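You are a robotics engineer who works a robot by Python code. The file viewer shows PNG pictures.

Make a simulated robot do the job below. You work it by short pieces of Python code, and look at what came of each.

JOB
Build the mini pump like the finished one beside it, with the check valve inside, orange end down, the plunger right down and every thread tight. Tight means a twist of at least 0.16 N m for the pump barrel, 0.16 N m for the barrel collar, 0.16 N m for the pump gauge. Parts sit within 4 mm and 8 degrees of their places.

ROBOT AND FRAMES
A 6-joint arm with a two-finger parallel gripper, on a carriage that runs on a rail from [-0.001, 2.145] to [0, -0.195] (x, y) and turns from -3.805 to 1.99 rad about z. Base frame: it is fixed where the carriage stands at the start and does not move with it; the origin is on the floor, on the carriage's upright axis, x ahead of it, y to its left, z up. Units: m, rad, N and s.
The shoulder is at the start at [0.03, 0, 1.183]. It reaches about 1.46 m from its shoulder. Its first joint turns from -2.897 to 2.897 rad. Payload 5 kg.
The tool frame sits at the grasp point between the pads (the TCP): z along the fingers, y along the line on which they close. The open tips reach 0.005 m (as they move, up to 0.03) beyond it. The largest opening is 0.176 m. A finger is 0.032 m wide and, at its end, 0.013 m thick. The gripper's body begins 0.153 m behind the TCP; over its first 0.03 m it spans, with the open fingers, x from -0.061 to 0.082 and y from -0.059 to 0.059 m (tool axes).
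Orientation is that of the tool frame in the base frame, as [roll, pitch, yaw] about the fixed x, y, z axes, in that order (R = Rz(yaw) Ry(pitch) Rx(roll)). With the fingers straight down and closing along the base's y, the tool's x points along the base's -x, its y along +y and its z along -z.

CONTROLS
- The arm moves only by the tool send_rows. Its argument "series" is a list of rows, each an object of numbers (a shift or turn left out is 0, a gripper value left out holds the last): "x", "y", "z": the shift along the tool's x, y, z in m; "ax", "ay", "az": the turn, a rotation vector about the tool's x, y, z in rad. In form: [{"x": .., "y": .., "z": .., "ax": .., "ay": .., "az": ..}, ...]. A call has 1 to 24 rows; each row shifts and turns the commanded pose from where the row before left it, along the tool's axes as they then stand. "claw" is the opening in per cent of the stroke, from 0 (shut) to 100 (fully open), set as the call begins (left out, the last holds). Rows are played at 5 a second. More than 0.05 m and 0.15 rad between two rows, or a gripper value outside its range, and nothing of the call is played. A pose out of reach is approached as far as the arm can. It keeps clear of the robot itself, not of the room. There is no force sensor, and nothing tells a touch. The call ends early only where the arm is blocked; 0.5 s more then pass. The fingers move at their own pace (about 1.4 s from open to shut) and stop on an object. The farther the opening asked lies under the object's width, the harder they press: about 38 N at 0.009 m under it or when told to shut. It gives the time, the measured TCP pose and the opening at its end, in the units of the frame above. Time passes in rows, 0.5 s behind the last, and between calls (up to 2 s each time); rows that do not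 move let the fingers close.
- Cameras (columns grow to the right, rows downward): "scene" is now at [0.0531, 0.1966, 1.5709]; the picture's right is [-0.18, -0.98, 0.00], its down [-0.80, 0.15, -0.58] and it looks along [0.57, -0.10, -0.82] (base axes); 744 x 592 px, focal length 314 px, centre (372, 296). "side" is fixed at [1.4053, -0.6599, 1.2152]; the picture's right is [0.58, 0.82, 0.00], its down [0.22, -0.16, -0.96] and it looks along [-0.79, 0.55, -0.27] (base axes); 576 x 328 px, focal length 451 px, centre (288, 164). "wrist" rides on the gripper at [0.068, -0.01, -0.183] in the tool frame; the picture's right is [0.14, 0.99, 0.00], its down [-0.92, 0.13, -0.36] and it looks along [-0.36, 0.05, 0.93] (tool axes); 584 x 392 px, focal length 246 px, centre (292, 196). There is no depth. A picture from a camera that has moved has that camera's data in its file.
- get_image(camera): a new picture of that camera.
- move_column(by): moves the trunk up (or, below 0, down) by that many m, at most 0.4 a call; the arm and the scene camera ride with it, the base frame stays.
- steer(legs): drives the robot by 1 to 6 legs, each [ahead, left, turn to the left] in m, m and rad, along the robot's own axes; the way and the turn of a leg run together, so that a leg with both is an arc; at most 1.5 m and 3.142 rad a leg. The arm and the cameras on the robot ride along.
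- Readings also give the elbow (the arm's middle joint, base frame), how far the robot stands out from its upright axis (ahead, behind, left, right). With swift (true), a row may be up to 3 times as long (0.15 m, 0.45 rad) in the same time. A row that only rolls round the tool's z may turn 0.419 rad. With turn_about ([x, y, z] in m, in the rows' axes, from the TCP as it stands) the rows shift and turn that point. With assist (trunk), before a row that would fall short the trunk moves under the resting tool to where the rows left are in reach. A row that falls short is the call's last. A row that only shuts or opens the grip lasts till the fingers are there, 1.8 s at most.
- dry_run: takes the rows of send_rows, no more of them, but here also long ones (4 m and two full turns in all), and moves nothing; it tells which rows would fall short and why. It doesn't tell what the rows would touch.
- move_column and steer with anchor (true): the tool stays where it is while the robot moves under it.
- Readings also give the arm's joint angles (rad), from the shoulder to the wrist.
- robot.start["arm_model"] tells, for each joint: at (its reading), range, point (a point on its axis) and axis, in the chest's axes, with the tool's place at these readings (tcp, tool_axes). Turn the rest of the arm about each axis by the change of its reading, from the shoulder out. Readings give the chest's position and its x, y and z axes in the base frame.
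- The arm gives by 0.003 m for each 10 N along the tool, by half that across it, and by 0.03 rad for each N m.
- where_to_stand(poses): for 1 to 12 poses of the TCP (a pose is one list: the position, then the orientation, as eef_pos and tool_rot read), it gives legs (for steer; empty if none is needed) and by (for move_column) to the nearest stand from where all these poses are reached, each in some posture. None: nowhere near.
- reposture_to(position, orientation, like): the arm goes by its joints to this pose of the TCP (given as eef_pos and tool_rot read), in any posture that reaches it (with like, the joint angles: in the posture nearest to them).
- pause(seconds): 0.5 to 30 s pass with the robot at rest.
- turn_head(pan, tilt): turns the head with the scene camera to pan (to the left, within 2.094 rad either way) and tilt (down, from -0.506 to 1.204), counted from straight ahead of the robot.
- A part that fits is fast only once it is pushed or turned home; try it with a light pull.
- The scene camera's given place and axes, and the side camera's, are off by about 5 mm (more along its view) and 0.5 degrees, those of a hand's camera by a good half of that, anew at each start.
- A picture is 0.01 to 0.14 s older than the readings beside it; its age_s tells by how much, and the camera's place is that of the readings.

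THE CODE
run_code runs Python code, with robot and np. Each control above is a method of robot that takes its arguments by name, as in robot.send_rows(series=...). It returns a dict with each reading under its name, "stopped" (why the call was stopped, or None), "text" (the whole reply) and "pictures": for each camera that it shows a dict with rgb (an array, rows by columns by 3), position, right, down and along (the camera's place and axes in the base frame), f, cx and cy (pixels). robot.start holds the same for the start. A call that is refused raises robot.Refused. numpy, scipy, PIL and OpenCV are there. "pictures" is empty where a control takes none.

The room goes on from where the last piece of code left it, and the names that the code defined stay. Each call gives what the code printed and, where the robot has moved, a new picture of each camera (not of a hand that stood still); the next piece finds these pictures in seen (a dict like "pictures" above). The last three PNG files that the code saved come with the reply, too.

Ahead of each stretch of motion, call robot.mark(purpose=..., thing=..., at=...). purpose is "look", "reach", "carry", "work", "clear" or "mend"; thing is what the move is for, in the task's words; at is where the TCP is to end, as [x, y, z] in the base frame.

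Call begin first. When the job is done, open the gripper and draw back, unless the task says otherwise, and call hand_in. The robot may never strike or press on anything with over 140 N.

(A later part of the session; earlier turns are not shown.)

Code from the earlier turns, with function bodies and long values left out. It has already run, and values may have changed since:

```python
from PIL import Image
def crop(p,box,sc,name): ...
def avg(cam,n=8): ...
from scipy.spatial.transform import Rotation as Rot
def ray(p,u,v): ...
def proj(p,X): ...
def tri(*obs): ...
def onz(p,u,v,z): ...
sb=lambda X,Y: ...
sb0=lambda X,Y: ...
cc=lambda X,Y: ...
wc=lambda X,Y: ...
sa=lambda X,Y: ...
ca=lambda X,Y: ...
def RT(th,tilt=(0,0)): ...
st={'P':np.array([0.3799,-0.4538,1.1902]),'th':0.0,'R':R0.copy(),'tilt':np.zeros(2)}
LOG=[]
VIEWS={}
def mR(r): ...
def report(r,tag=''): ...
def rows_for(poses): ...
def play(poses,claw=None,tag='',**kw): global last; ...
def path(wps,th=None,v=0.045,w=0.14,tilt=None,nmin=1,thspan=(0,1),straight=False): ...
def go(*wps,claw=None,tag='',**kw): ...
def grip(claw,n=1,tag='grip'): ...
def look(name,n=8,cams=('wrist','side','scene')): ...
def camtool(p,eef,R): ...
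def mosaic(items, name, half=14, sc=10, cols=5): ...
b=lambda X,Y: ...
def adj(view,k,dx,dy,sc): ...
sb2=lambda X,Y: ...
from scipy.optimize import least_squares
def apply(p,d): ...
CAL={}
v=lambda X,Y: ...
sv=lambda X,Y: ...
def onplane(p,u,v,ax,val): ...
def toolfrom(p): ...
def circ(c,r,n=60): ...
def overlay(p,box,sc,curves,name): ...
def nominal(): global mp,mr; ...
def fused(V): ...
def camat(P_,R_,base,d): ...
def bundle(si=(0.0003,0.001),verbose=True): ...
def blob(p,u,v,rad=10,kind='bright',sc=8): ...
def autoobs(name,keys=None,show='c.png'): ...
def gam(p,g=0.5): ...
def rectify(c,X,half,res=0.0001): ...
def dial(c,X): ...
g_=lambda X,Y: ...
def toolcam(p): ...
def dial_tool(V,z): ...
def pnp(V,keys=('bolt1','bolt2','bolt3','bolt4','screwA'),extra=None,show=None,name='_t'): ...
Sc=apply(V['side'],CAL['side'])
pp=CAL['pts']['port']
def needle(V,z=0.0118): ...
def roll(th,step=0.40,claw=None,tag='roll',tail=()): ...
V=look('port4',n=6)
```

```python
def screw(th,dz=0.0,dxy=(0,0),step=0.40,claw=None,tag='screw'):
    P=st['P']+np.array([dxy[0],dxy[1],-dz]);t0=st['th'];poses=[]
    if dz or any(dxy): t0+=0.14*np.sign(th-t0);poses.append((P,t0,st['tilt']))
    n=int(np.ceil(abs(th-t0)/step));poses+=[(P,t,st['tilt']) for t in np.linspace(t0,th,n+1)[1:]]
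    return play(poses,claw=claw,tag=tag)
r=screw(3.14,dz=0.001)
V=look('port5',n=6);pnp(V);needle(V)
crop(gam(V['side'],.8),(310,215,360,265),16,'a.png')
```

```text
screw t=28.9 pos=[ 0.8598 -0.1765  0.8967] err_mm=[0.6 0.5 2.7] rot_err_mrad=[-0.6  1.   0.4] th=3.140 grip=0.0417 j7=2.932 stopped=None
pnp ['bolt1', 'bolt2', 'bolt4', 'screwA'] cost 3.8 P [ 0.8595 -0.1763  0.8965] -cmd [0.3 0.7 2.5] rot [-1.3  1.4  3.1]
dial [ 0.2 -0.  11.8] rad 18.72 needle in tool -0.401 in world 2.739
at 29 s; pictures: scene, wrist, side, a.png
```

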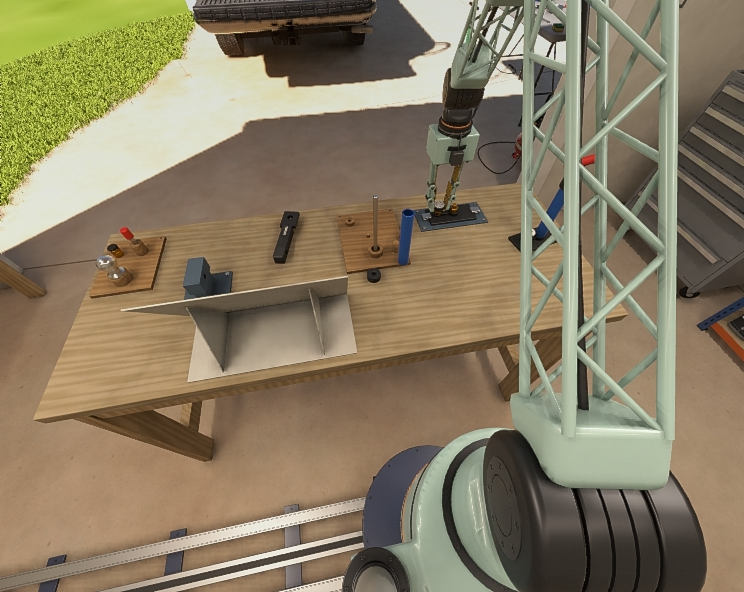

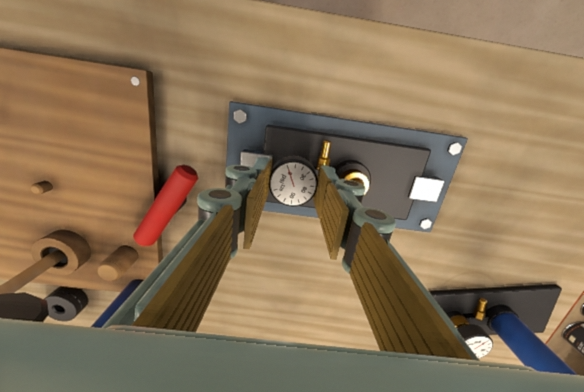

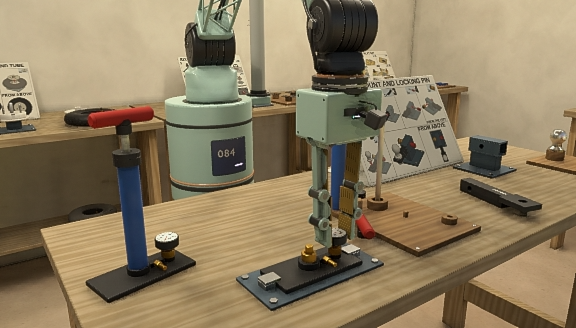

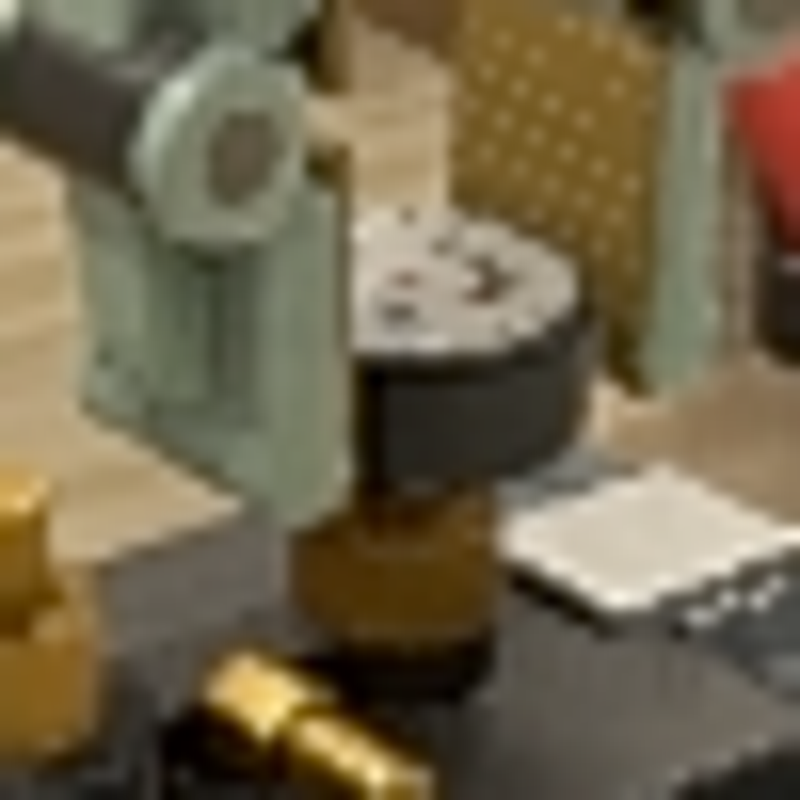

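```python
S0c=CAL['cams']['side'];pp=CAL['pts']['port'];fg=CAL['pts']['fgauge']
def gaugecurves(xy,ztop,zport):
    return [circ([*xy,ztop],.0188,40),circ([*xy,ztop-.015],.021,40),circ([*xy,zport-.012],.012,30)]
ims=[overlay(gam(S0c,.7),(149,225,185,267),19,gaugecurves(fg[:2],fg[2],pp[2]-.004),None),
     overlay(gam(apply(VIEWS['port5']['side'],CAL['side']),.7),(317,221,353,263),19,gaugecurves(pp[:2],0.8845,pp[2]),None)]
def hcat(ims,name):
    M=Image.new('RGB',(sum(i.width for i in ims),max(i.height for i in ims)));x=0
    for i in ims:M.paste(i,(x,0));x+=i.width
    M.save(name)
hcat(ims,'a.png')
for k in ('port1','port2','port3','port4','port5'):
    im=VIEWS[k]['side']['rgb'].astype(float)[220:250,336:340].mean((1,2));print(k,np.round(im).astype(int))
```

```text
port1 [116 107 124 159 154 150 161 145 128 164 165  51  18  30  29  30  30  29  26  35  83  92  77  64 134 103  77 129 134  51]
port2 [122 117 130 132 123 128 140 151 153 123 137 136 119 126 136  92  33  23  27  27  26  26  23  26  90  91  68  89  65  39]
port3 [123 118 131 132 124 130 145 138 148 155 138 146 144 138 148 149 120  31  24  28  27  27  27  24  22  65  61  66  36  41]
port4 [123 118 132 133 125 129 145 141 156 135 122 151 146 148 114 142 140  38  14  26  24  24  24  23  21  38  50  55  42  40]
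port5 [107 102 105 107  99 103 102 103 128 149 129 140 150 129 147 143 149  40  10  25  25  24  24  24  23  28  32  35  42  42]
at 29 s; pictures: a.png
```

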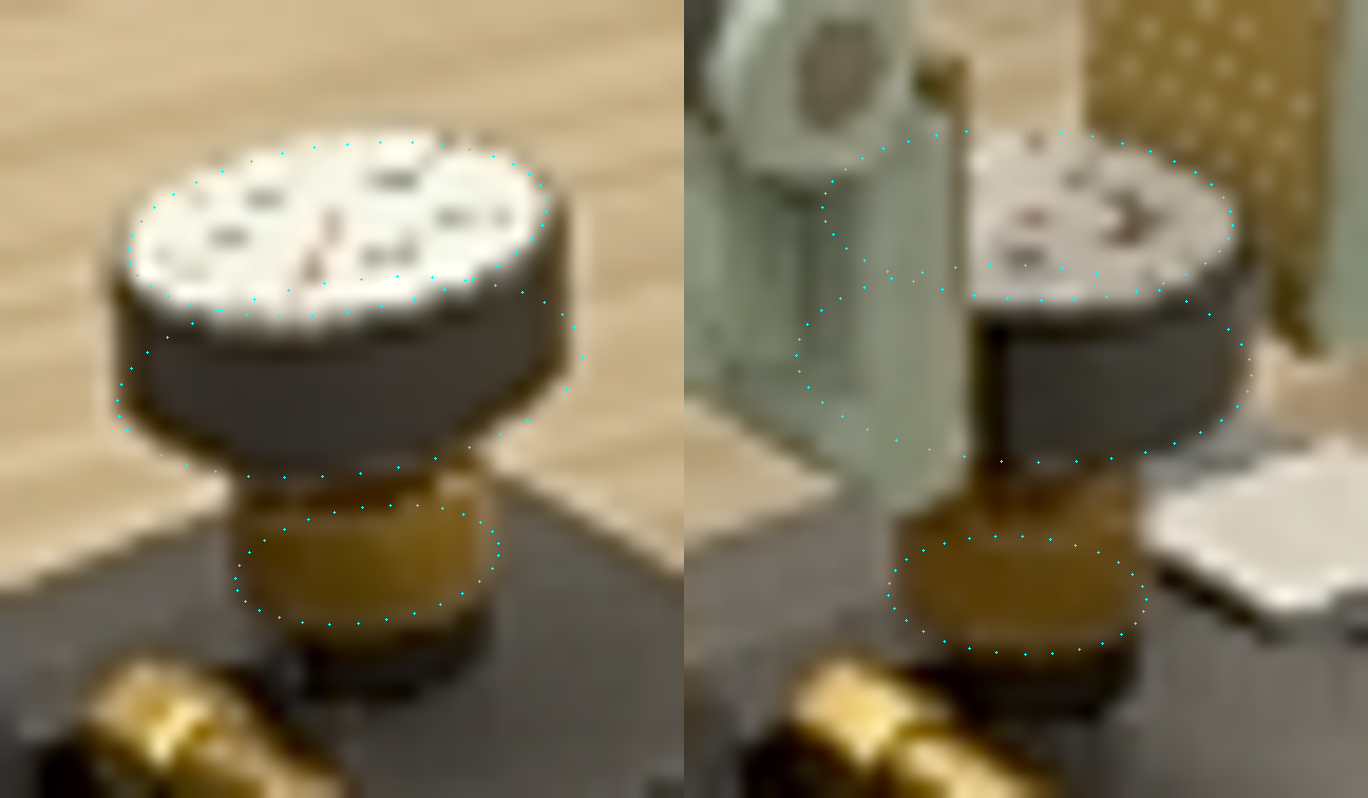

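```python
def rewind(th,claw,z=None,xy=None,step=0.41):
    P=st['P'].copy()
    if z is not None:P[2]=z
    if xy is not None:P[:2]=xy
    t0=st['th'];poses=[(st['P'].copy(),t0,st['tilt'])]
    if not np.allclose(P,st['P']): t0+=0.14*np.sign(th-t0);poses.append((P,t0,st['tilt']))
    n=int(np.ceil(abs(th-t0)/step));poses+=[(P,t,st['tilt']) for t in np.linspace(t0,th,n+1)[1:]]
    return play(poses,claw=claw,tag='rewind')
r=rewind(-2.72,30.5,z=0.8960,xy=[0.8590,-0.1768])
V=look('port6',n=6);T=pnp(V);print(dial(V['cam'],np.array([pp[0],pp[1],0.8843])));needle(V)
crop(gam(V['side'],.8),(310,215,360,265),16,'a.png')
```

```text
rewind t=33.7 pos=[ 0.8586 -0.1763  0.8952] err_mm=[-0.4  0.5 -0.8] rot_err_mrad=[-2.   2.   8.6] th=-2.720 grip=0.0537 j7=-2.934 stopped=None
pnp ['bolt1', 'bolt2', 'bolt3', 'bolt4', 'screwA'] cost 11.0 P [ 0.8588 -0.1767  0.8953] -cmd [-0.2  0.1 -0.7] rot [-3.1  1.2  9.4]
(array([ 0.8598, -0.1764,  0.8843]), np.float64(0.01882156991288263))
dial [ 0.6 -0.7 11.8] rad 18.9 needle in tool -0.835 in world 2.728
at 34 s; pictures: scene, wrist, side, a.png
```

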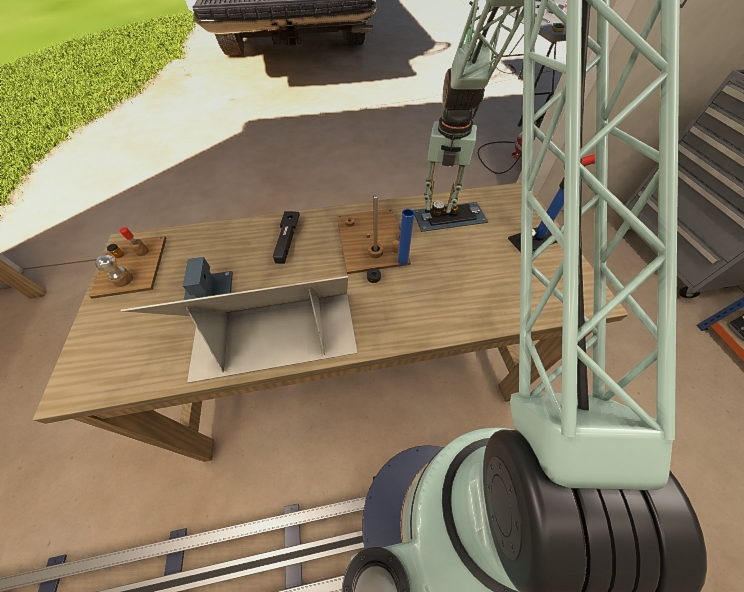

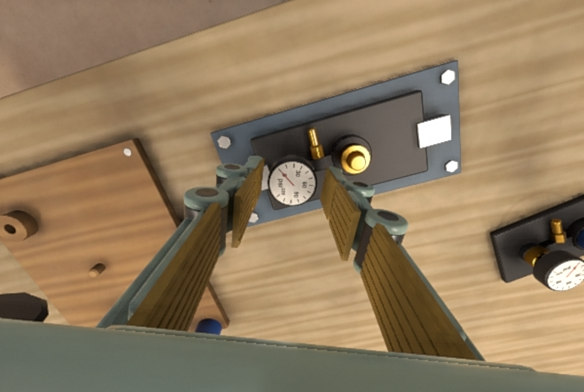

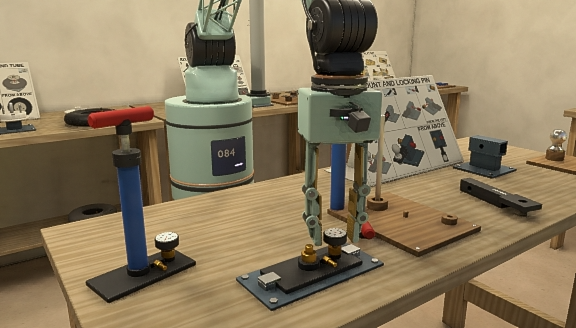

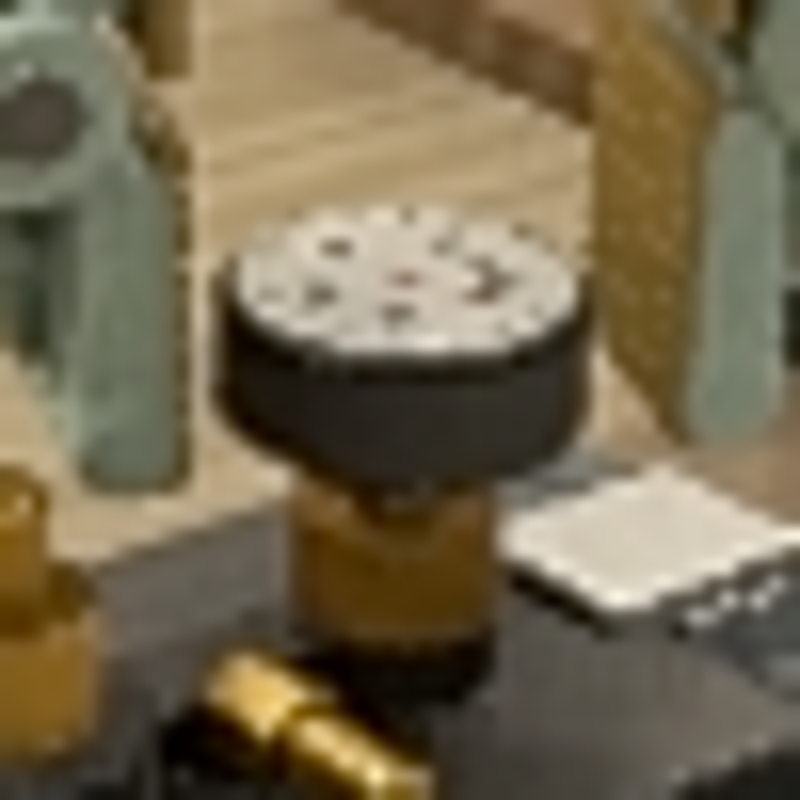

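```python
def regrip_screw(claw,th,dz=0.002,dxy=(0,0),step=0.40,tag='screw'):
    poses=[(st['P'].copy(),st['th'],st['tilt'])]
    P=st['P']+np.array([dxy[0],dxy[1],-dz]);t0=st['th']+0.14;poses.append((P,t0,st['tilt']))
    n=int(np.ceil(abs(th-t0)/step));poses+=[(P,t,st['tilt']) for t in np.linspace(t0,th,n+1)[1:]]
    return play(poses,claw=claw,tag=tag)
r=regrip_screw(21,0.3,dz=0.002,dxy=(0.0003,0))
V=look('port7',n=6);T=pnp(V);print(dial(V['cam'],np.array([pp[0],pp[1],0.8843])));needle(V)
crop(gam(V['side'],.8),(310,215,360,265),16,'a.png')
print(np.round(V['side']['rgb'].astype(float)[220:250,336:340].mean((1,2))).astype(int))
```

```text
screw t=36.8 pos=[ 0.8598 -0.1766  0.8956] err_mm=[0.5 0.2 1.6] rot_err_mrad=[-1.2 -1.7  3.4] th=0.300 grip=0.0414 j7=0.087 stopped=None
pnp ['bolt1', 'bolt2', 'bolt3', 'screwA'] cost 1.8 P [ 0.861  -0.1768  0.8951] -cmd [1.7 0.  1.1] rot [-0.2 -1.3  4.4]
(array([ 0.8595, -0.1762,  0.8843]), np.float64(0.018747819324354622))
dial [ 1.2  0.1 11.8] rad 18.86 needle in tool -0.896 in world -0.596
[122 118 130 132 125 130 145 141 137 157 163 139 160 154 136 157 150  79  22  20  24  23  24  24  23  19  43  41  36  41]
at 37 s; pictures: scene, wrist, side, a.png
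```

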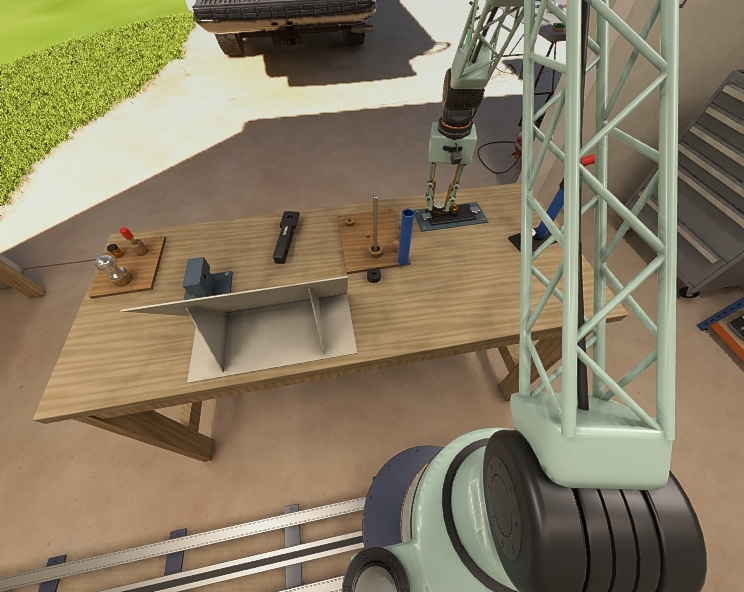

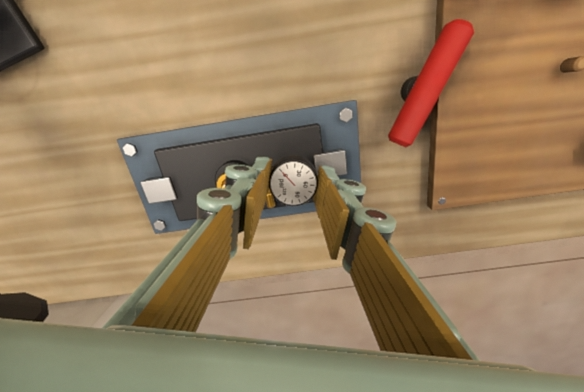

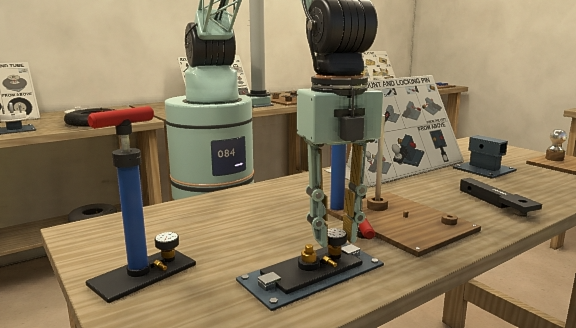

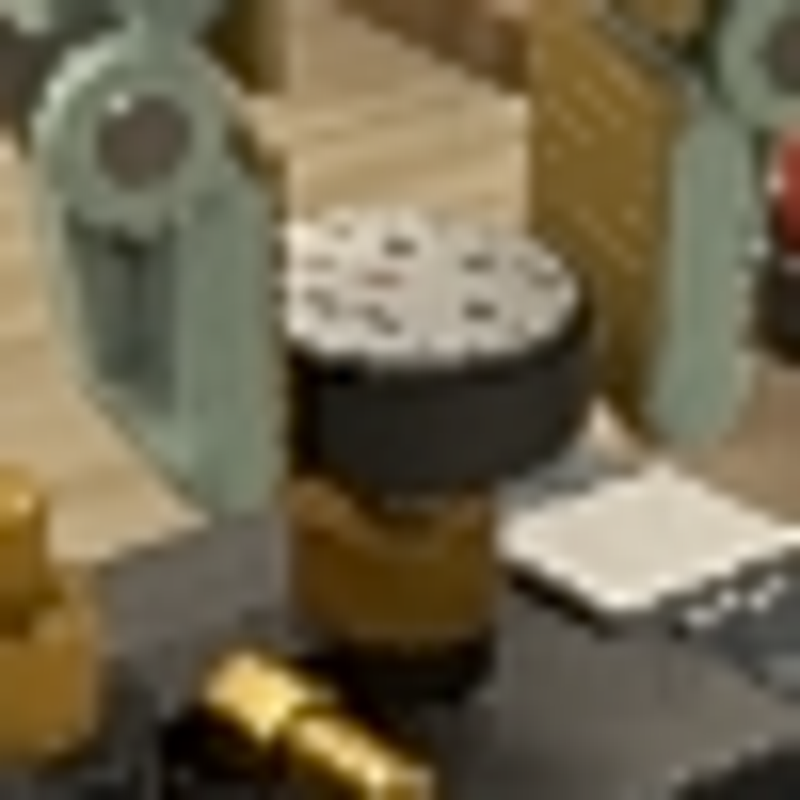

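```python
r=screw(3.14,dz=0.0006)
V=look('port8',n=6);T=pnp(V);print(dial(V['cam'],np.array([pp[0],pp[1],0.8843])));needle(V)
crop(gam(V['side'],.8),(310,215,360,265),16,'a.png')
print(np.round(V['side']['rgb'].astype(float)[220:250,336:340].mean((1,2))).astype(int))
```

```text
screw t=39.2 pos=[ 0.8595 -0.1765  0.8948] err_mm=[0.2 0.3 1.4] rot_err_mrad=[-2.6  1.   2.4] th=3.140 grip=0.0414 j7=2.93 stopped=None
pnp ['bolt1', 'bolt2', 'bolt4', 'screwA'] cost 2.2 P [ 0.8587 -0.1762  0.8944] -cmd [-0.6  0.6  1. ] rot [-2.1  0.6  5.1]
(array([ 0.8597, -0.1761,  0.8843]), np.float64(0.018685972530343948))
dial [ 0.4 -0.  11.8] rad 18.85 needle in tool -0.828 in world 2.312
[104  97 106 102 101  99 106 106 100 155 149 123 160 153 147 102 140 102  27  17  23  23  23  23  22  21  47  35  33  42]
at 39 s; pictures: scene, wrist, side, a.png
```

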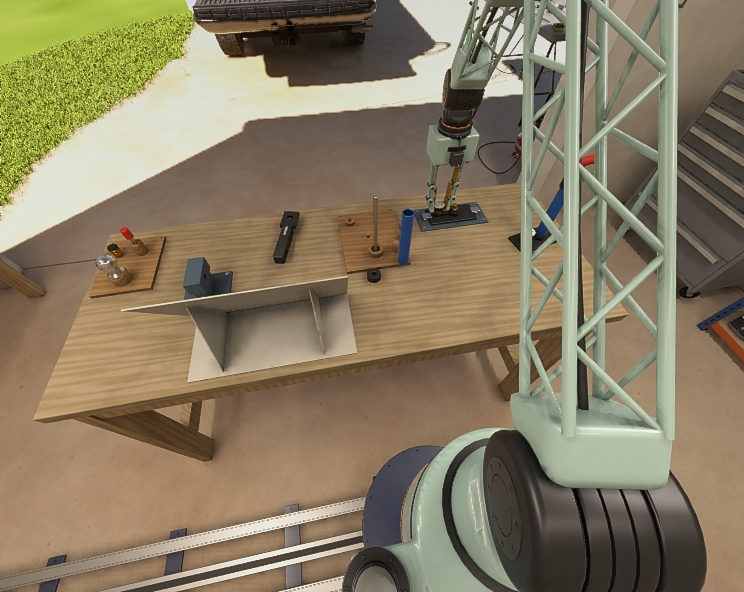

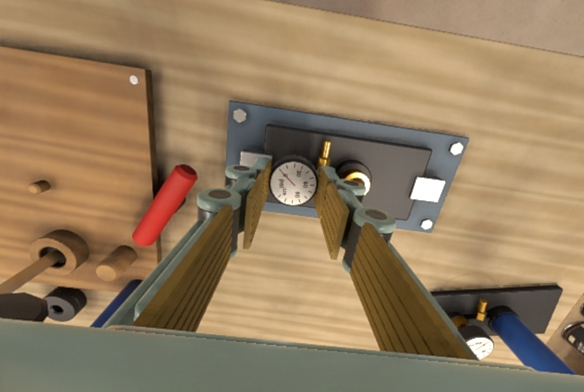

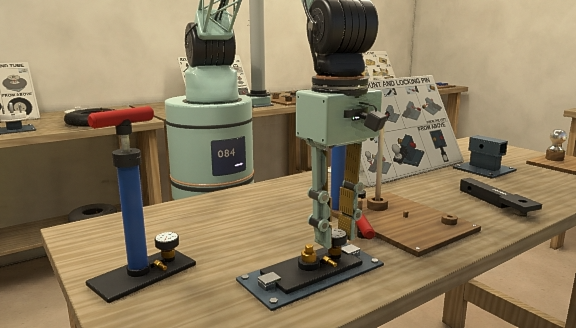

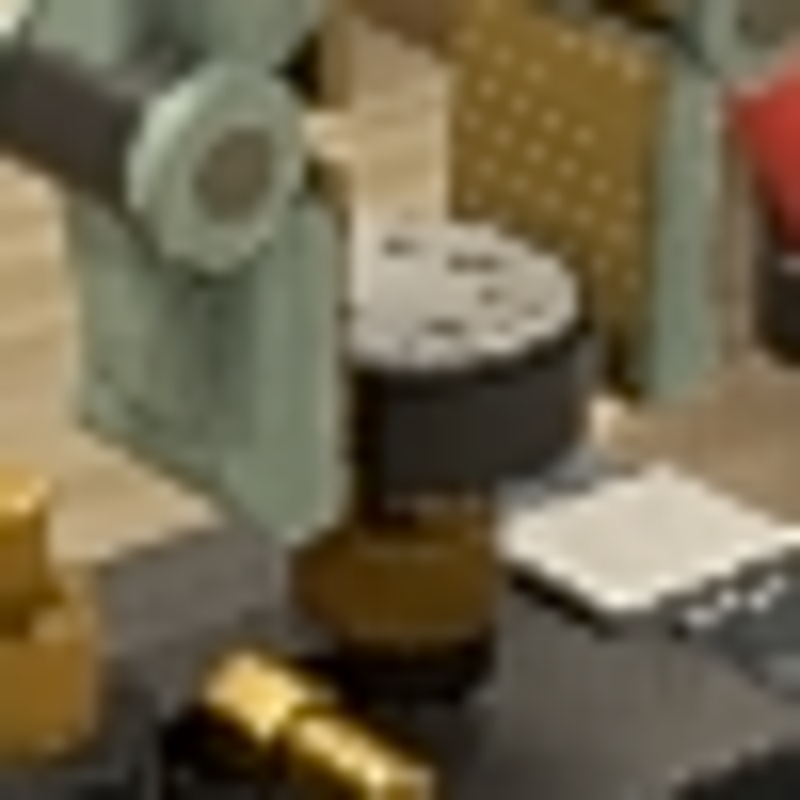

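```python
def gcheck(name):
    V=look(name,n=6,cams=('wrist','side'));T=pnp(V);print(dial(V['cam'],np.array([pp[0],pp[1],0.8843])));needle(V)
    print(np.round(V['side']['rgb'].astype(float)[230:250,336:340].mean((1,2))).astype(int));return V
r=rewind(-2.72,30.5,z=0.8955,xy=[0.8593,-0.1767])
V=gcheck('port9')
r=regrip_screw(21,-0.3,dz=0.002)
V=gcheck('port10')
crop(gam(V['side'],.8),(310,215,360,265),16,'a.png');crop(V['wrist'],(240,140,350,230),9,'b.png')
```

```text
rewind t=44.4 pos=[ 0.8588 -0.1742  0.8954] err_mm=[-0.5  2.5 -0.1] rot_err_mrad=[-3.7  0.6 -0.4] th=-2.720 grip=0.0537 j7=-2.922 stopped=None
pnp ['bolt1', 'bolt2', 'bolt3', 'bolt4', 'screwA'] cost 3.9 P [ 0.8589 -0.1755  0.8955] -cmd [-0.4  1.2  0. ] rot [-5.1  0.   1.4]
(array([ 0.8602, -0.1764,  0.8843]), np.float64(0.018718220464143117))
dial [ 1.3  0.3 11.8] rad 18.77 needle in tool -1.272 in world 2.291
[170 142 178 173 172 128 175 134  39  17  25  25  25  25  23  20  46  36  28  43]
screw t=47.0 pos=[ 0.8611 -0.1758  0.8954] err_mm=[1.8 0.9 1.9] rot_err_mrad=[ 3.5 -9.4 -0.4] th=-0.300 grip=0.0415 j7=-0.515 stopped=None
pnp ['bolt1', 'bolt2', 'bolt3'] cost 1.2 P [ 0.861  -0.1762  0.8955] -cmd [1.7 0.5 2. ] rot [ 3.9 -8.4  0.9]
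(array([ 0.8593, -0.1766,  0.8843]), np.float64(0.01867342038246355))
dial [ 1.6  0.1 11.8] rad 18.71 needle in tool -1.32 in world -1.62
[138 134 116 142 138 122 149 126  54  40  45  46  53  50  50  53  59  65  53  33]
at 47 s; pictures: scene, wrist, side, a.png, b.png
```

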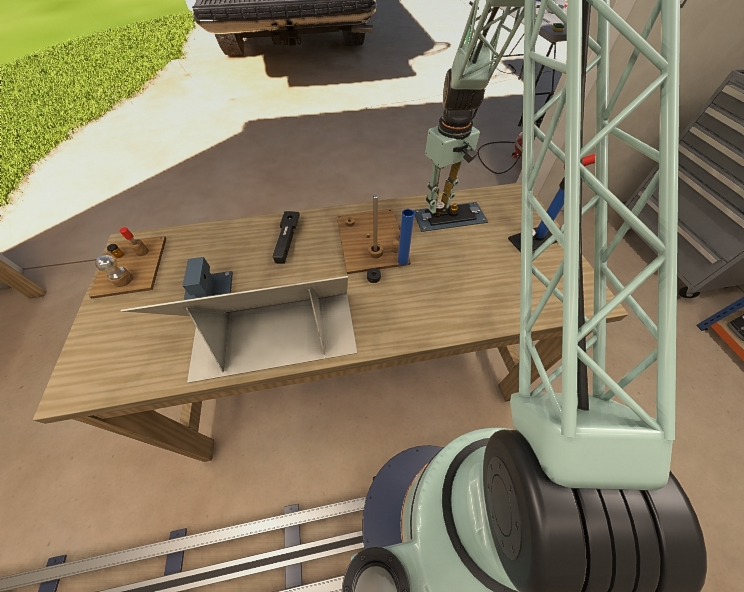

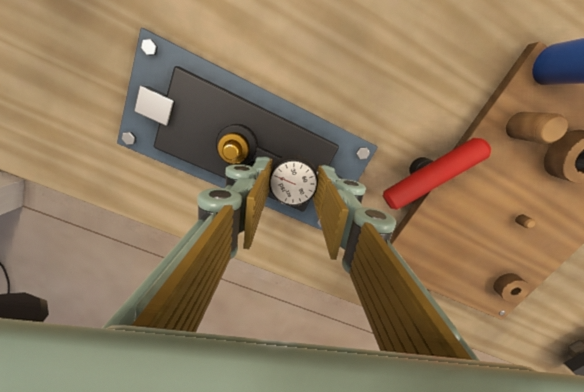

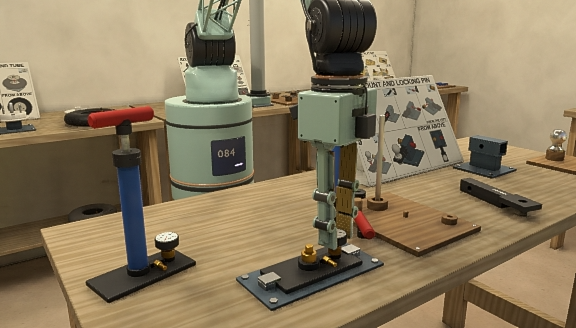

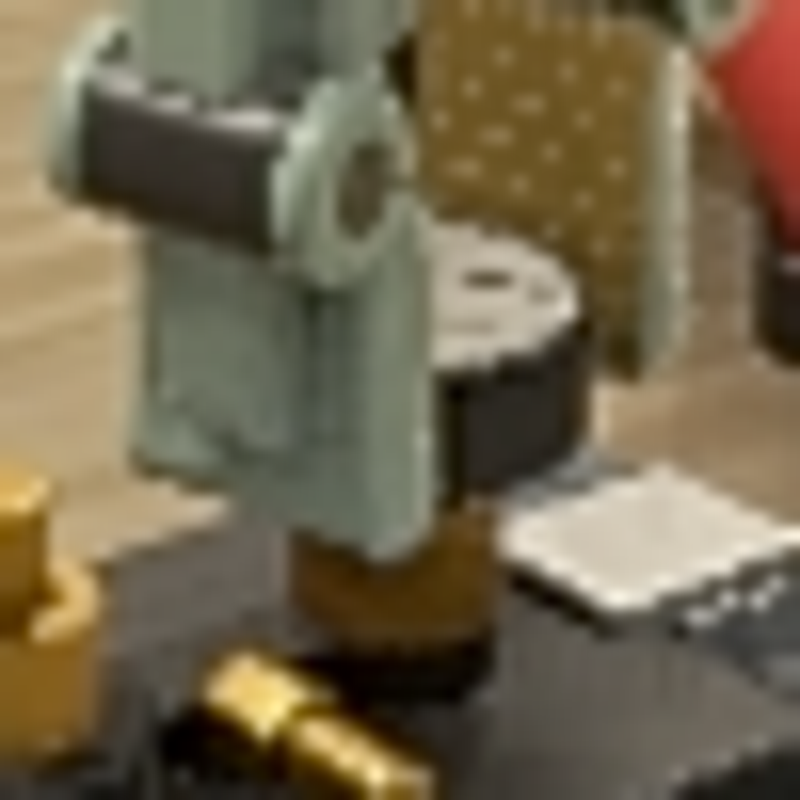

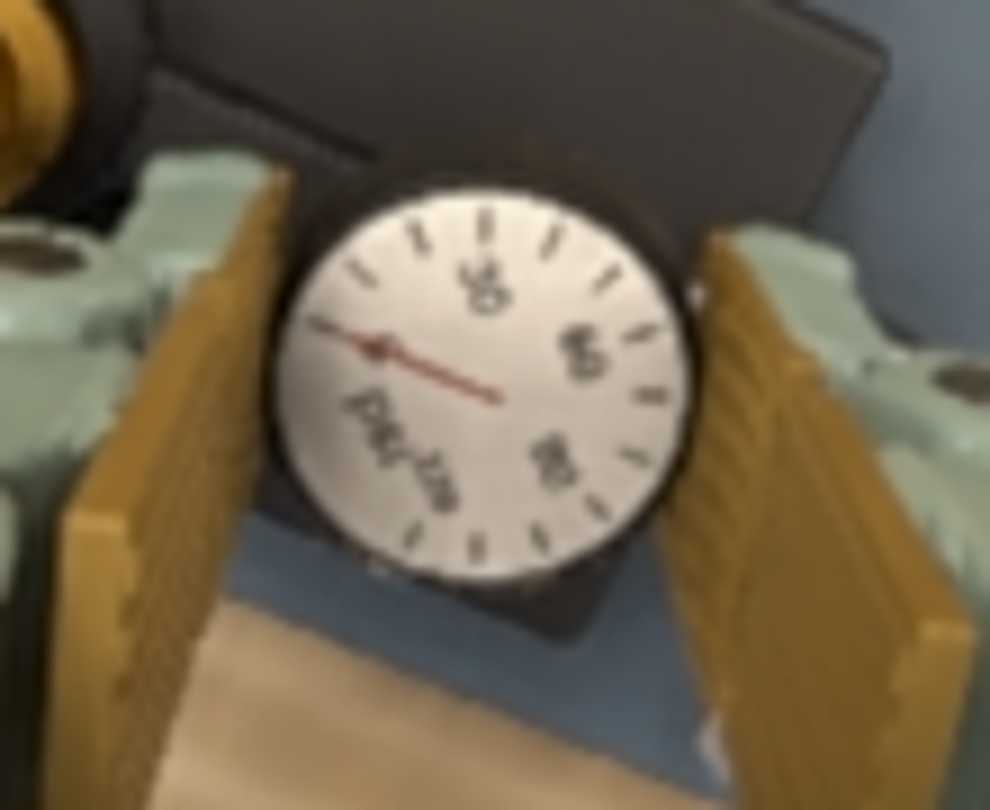

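```python
r=screw(1.6,dz=0.0004)
V=gcheck('port11')
if abs(needle(V)+1.3)<0.15 and LOG[-1][5][2]<0.008:
    r=screw(3.14)
    V=gcheck('port12')
crop(gam(V['side'],.8),(310,215,360,265),16,'a.png');crop(V['wrist'],(240,140,350,230),9,'b.png')
```

```text
screw t=48.7 pos=[ 0.86   -0.1769  0.8938] err_mm=[ 0.7 -0.2  0.7] rot_err_mrad=[-2.  -1.5 -3.6] th=1.600 grip=0.0415 j7=1.395 stopped=None
pnp ['bolt1', 'bolt2', 'bolt3', 'bolt4'] cost 4.0 P [ 0.8597 -0.1776  0.8947] -cmd [ 0.4 -0.9  1.6] rot [-1.6 -1.1  0. ]
(array([ 0.8599, -0.1759,  0.8843]), np.float64(0.01858131180999449))
dial [ 1.2  0.2 11.8] rad 18.71 needle in tool -1.276 in world 0.324
[109 108 113 111 117 113 114 117 118 118 117 119 121 128 131 124 121 112 102  79]
dial [ 1.2  0.2 11.8] rad 18.71 needle in tool -1.276 in world 0.324
screw t=50.1 pos=[ 0.8595 -0.1759  0.8935] err_mm=[0.2 0.8 0.4] rot_err_mrad=[-2.6  3.  -0.6] th=3.140 grip=0.0415 j7=2.939 stopped=None
pnp ['bolt1', 'bolt2', 'bolt4', 'screwA'] cost 2.5 P [ 0.8587 -0.1763  0.8945] -cmd [-0.6  0.4  1.4] rot [-3.5  2.3  0.7]
(array([ 0.8602, -0.1764,  0.8843]), np.float64(0.018644437574416285))
dial [ 1.   0.1 11.8] rad 18.79 needle in tool -1.253 in world 1.887
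[156  99 147 145 146 110 140 151  38   9  23  23  23  23  23  23  16  31  37  38]
at 50 s; pictures: scene, wrist, side, a.png, b.png
```

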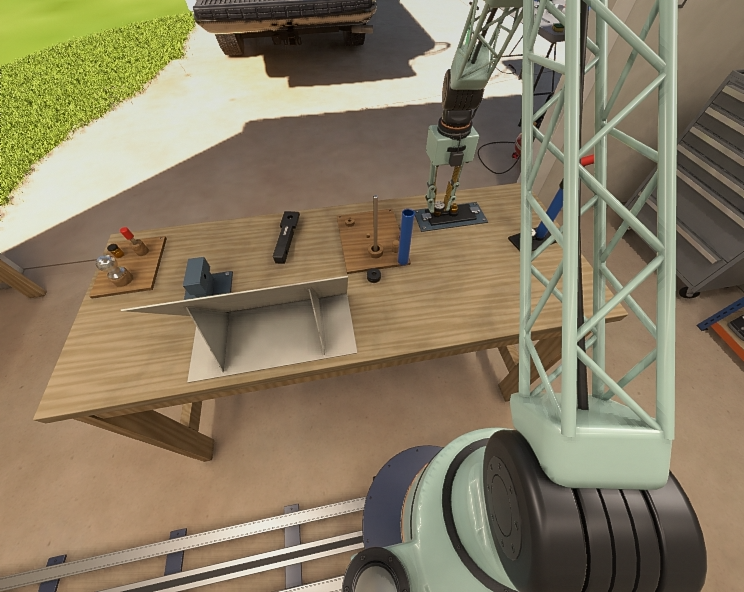

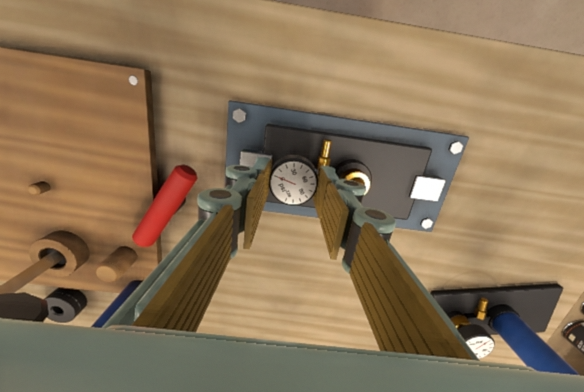

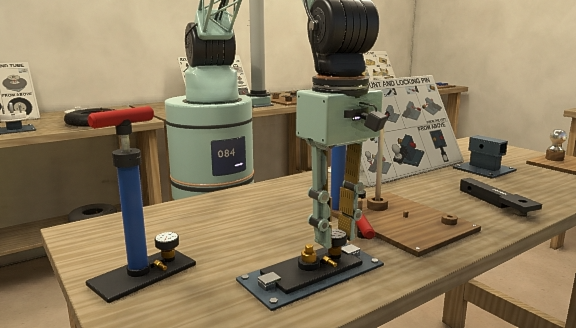

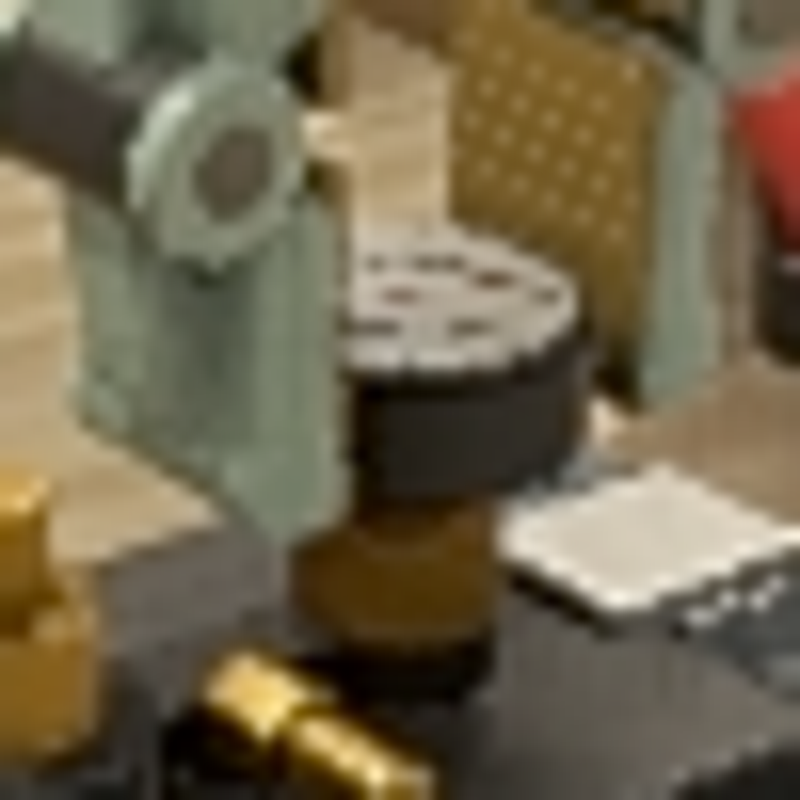

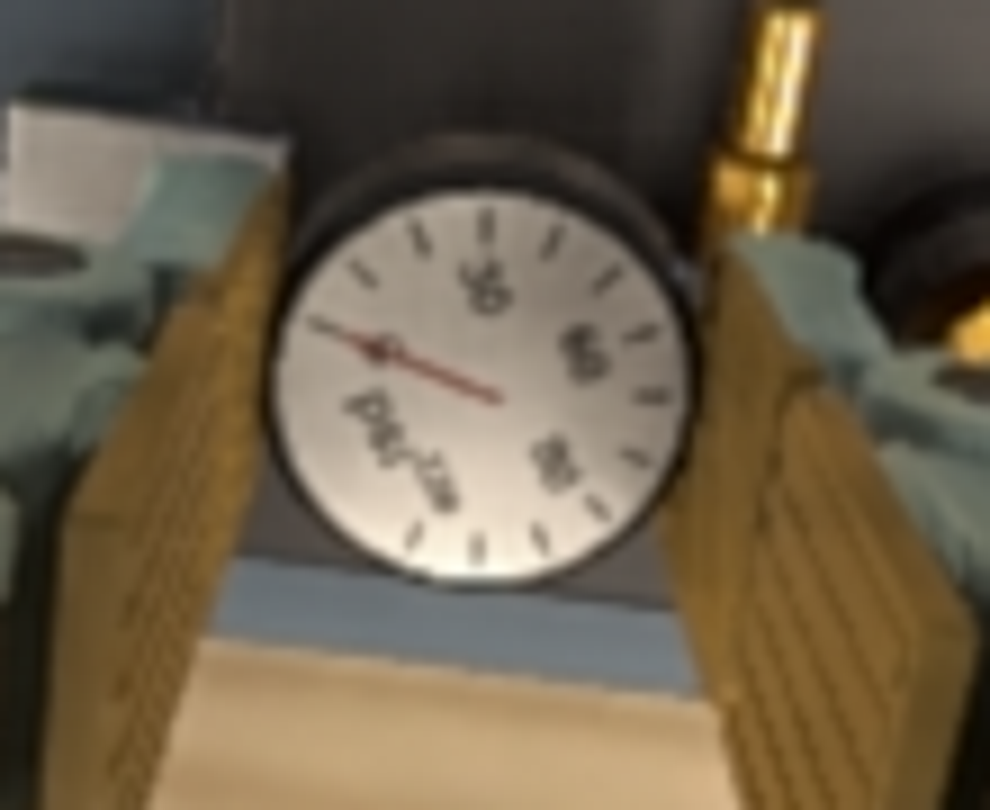

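```python
r=rewind(-2.72,30.5,z=0.8945,xy=[0.8595,-0.1768])
V=gcheck('port13')
r=regrip_screw(21,-1.2,dz=0.0015,step=0.3)
V=gcheck('port14')
crop(gam(V['side'],.8),(310,215,360,265),16,'a.png');crop(V['wrist'],(240,140,350,230),9,'b.png')
```

```text
rewind t=54.9 pos=[ 0.8589 -0.1754  0.8941] err_mm=[-0.6  1.4 -0.4] rot_err_mrad=[-3.4  3.7  5.6] th=-2.720 grip=0.0537 j7=-2.93 stopped=None
pnp ['bolt1', 'bolt2', 'bolt3', 'bolt4', 'screwA'] cost 3.4 P [ 0.8592 -0.175   0.8937] -cmd [-0.3  1.8 -0.8] rot [-2.9  4.2  6.6]
(array([ 0.8605, -0.1765,  0.8843]), np.float64(0.018628709139327126))
dial [ 1.   0.9 11.8] rad 18.85 needle in tool -1.693 in world 1.87
[188 122 177 175 180 144 183 195  56  15  24  24  24  24  24  24  16  29  38  40]
screw t=57.3 pos=[ 0.86   -0.1759  0.8948] err_mm=[0.5 0.9 1.8] rot_err_mrad=[  6.1 -14.8   5.5] th=-1.200 grip=0.0412 j7=-1.431 stopped=None
pnp ['bolt4', 'screwA'] cost 0.9 P [ 0.8597 -0.176   0.8946] -cmd [0.2 0.8 1.6] rot [  5.4 -13.7   6.1]
(array([ 0.8598, -0.1769,  0.8843]), np.float64(0.018512011338686695))
dial [ 0.5 -0.2 11.8] rad 18.62 needle in tool -1.944 in world 3.139
[ 72  67  70  49  48  56  59  64  66  68  73  80  76  71  79  82  85  90 100  43]
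at 57 s; pictures: scene, wrist, side, a.png, b.png
```

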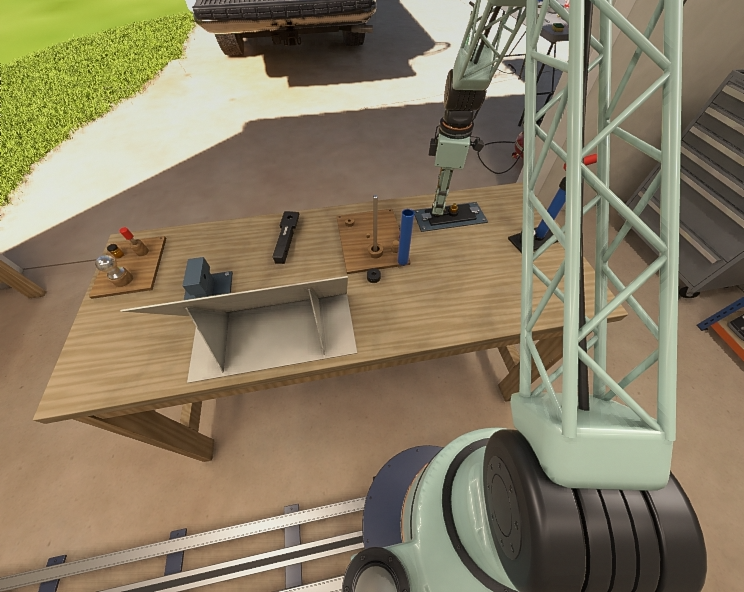

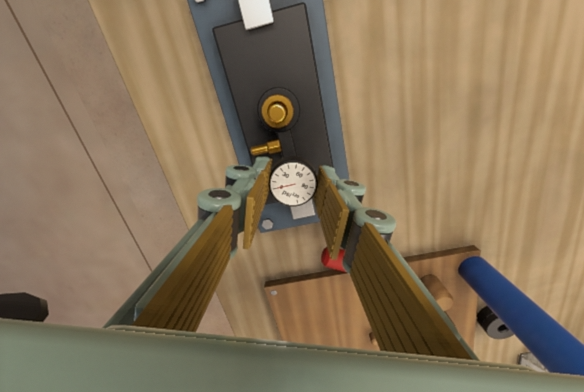

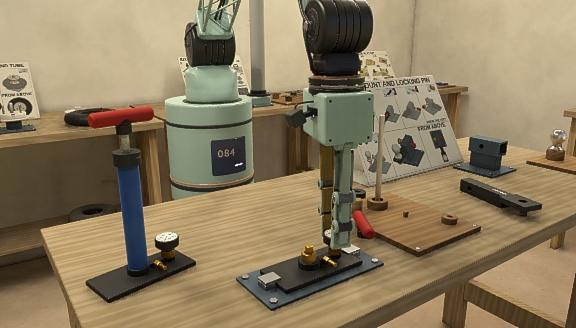

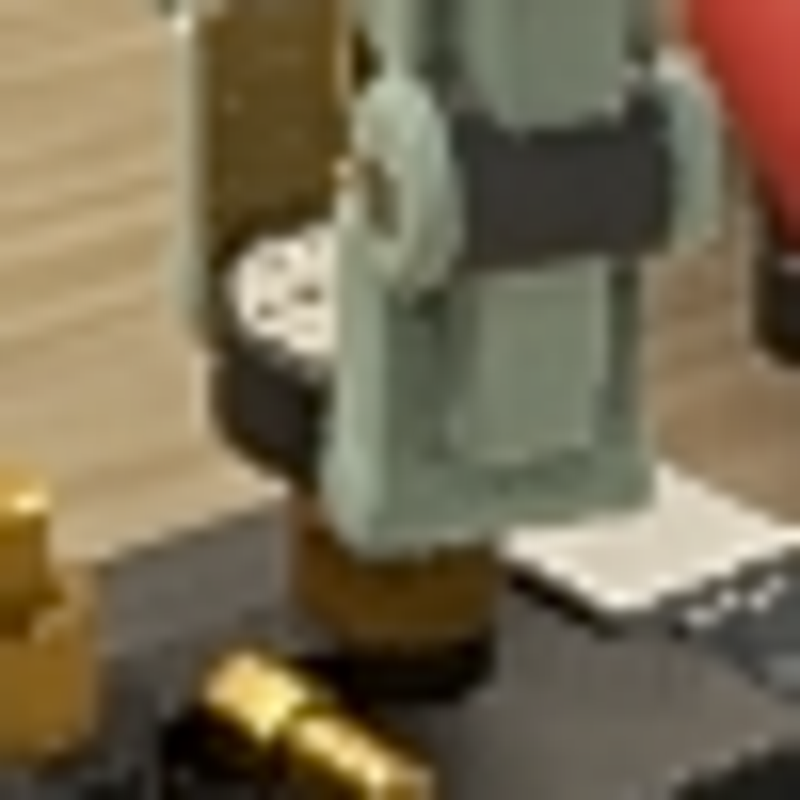

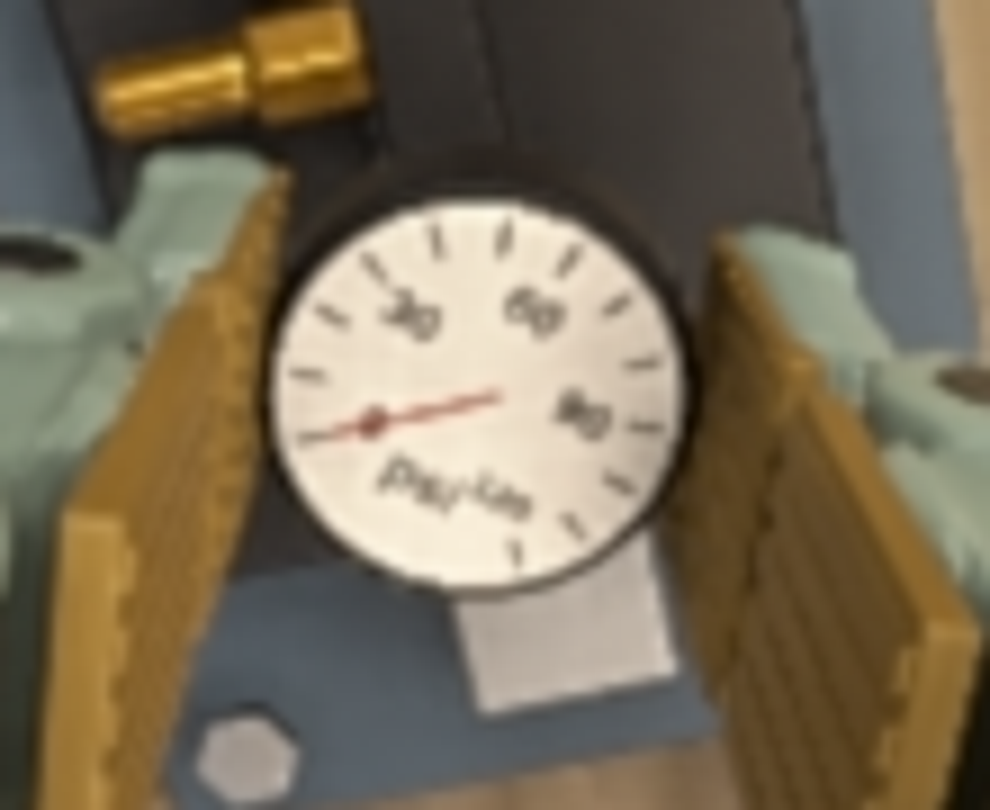

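```python
P=st['P'].copy()
r=play([(P,-1.2,st['tilt'])]+[(P,t,st['tilt']) for t in (-1.12,-1.04,-0.96)],claw=19,tag='tighten')
V=gcheck('port15')
crop(V['wrist'],(240,140,350,230),9,'b.png')
```

```text
tighten t=58.7 pos=[ 0.8602 -0.1763  0.8947] err_mm=[0.7 0.5 1.7] rot_err_mrad=[-0.1 -1.9 17.6] th=-0.960 grip=0.0412 j7=-1.187 stopped=None
pnp ['bolt2', 'bolt4', 'screwA'] cost 1.8 P [ 0.8601 -0.1767  0.8946] -cmd [0.6 0.1 1.6] rot [-0.5 -1.5 17.3]
(array([ 0.8598, -0.1771,  0.8843]), np.float64(0.0185787833289188))
dial [ 0.   0.1 11.8] rad 18.72 needle in tool -2.169 in world -3.129
[ 31  33  79  82  82  86  92  92  91  88  94  86  87  96  68  65  93 100 109  38]
at 59 s; pictures: scene, wrist, side, b.png
```

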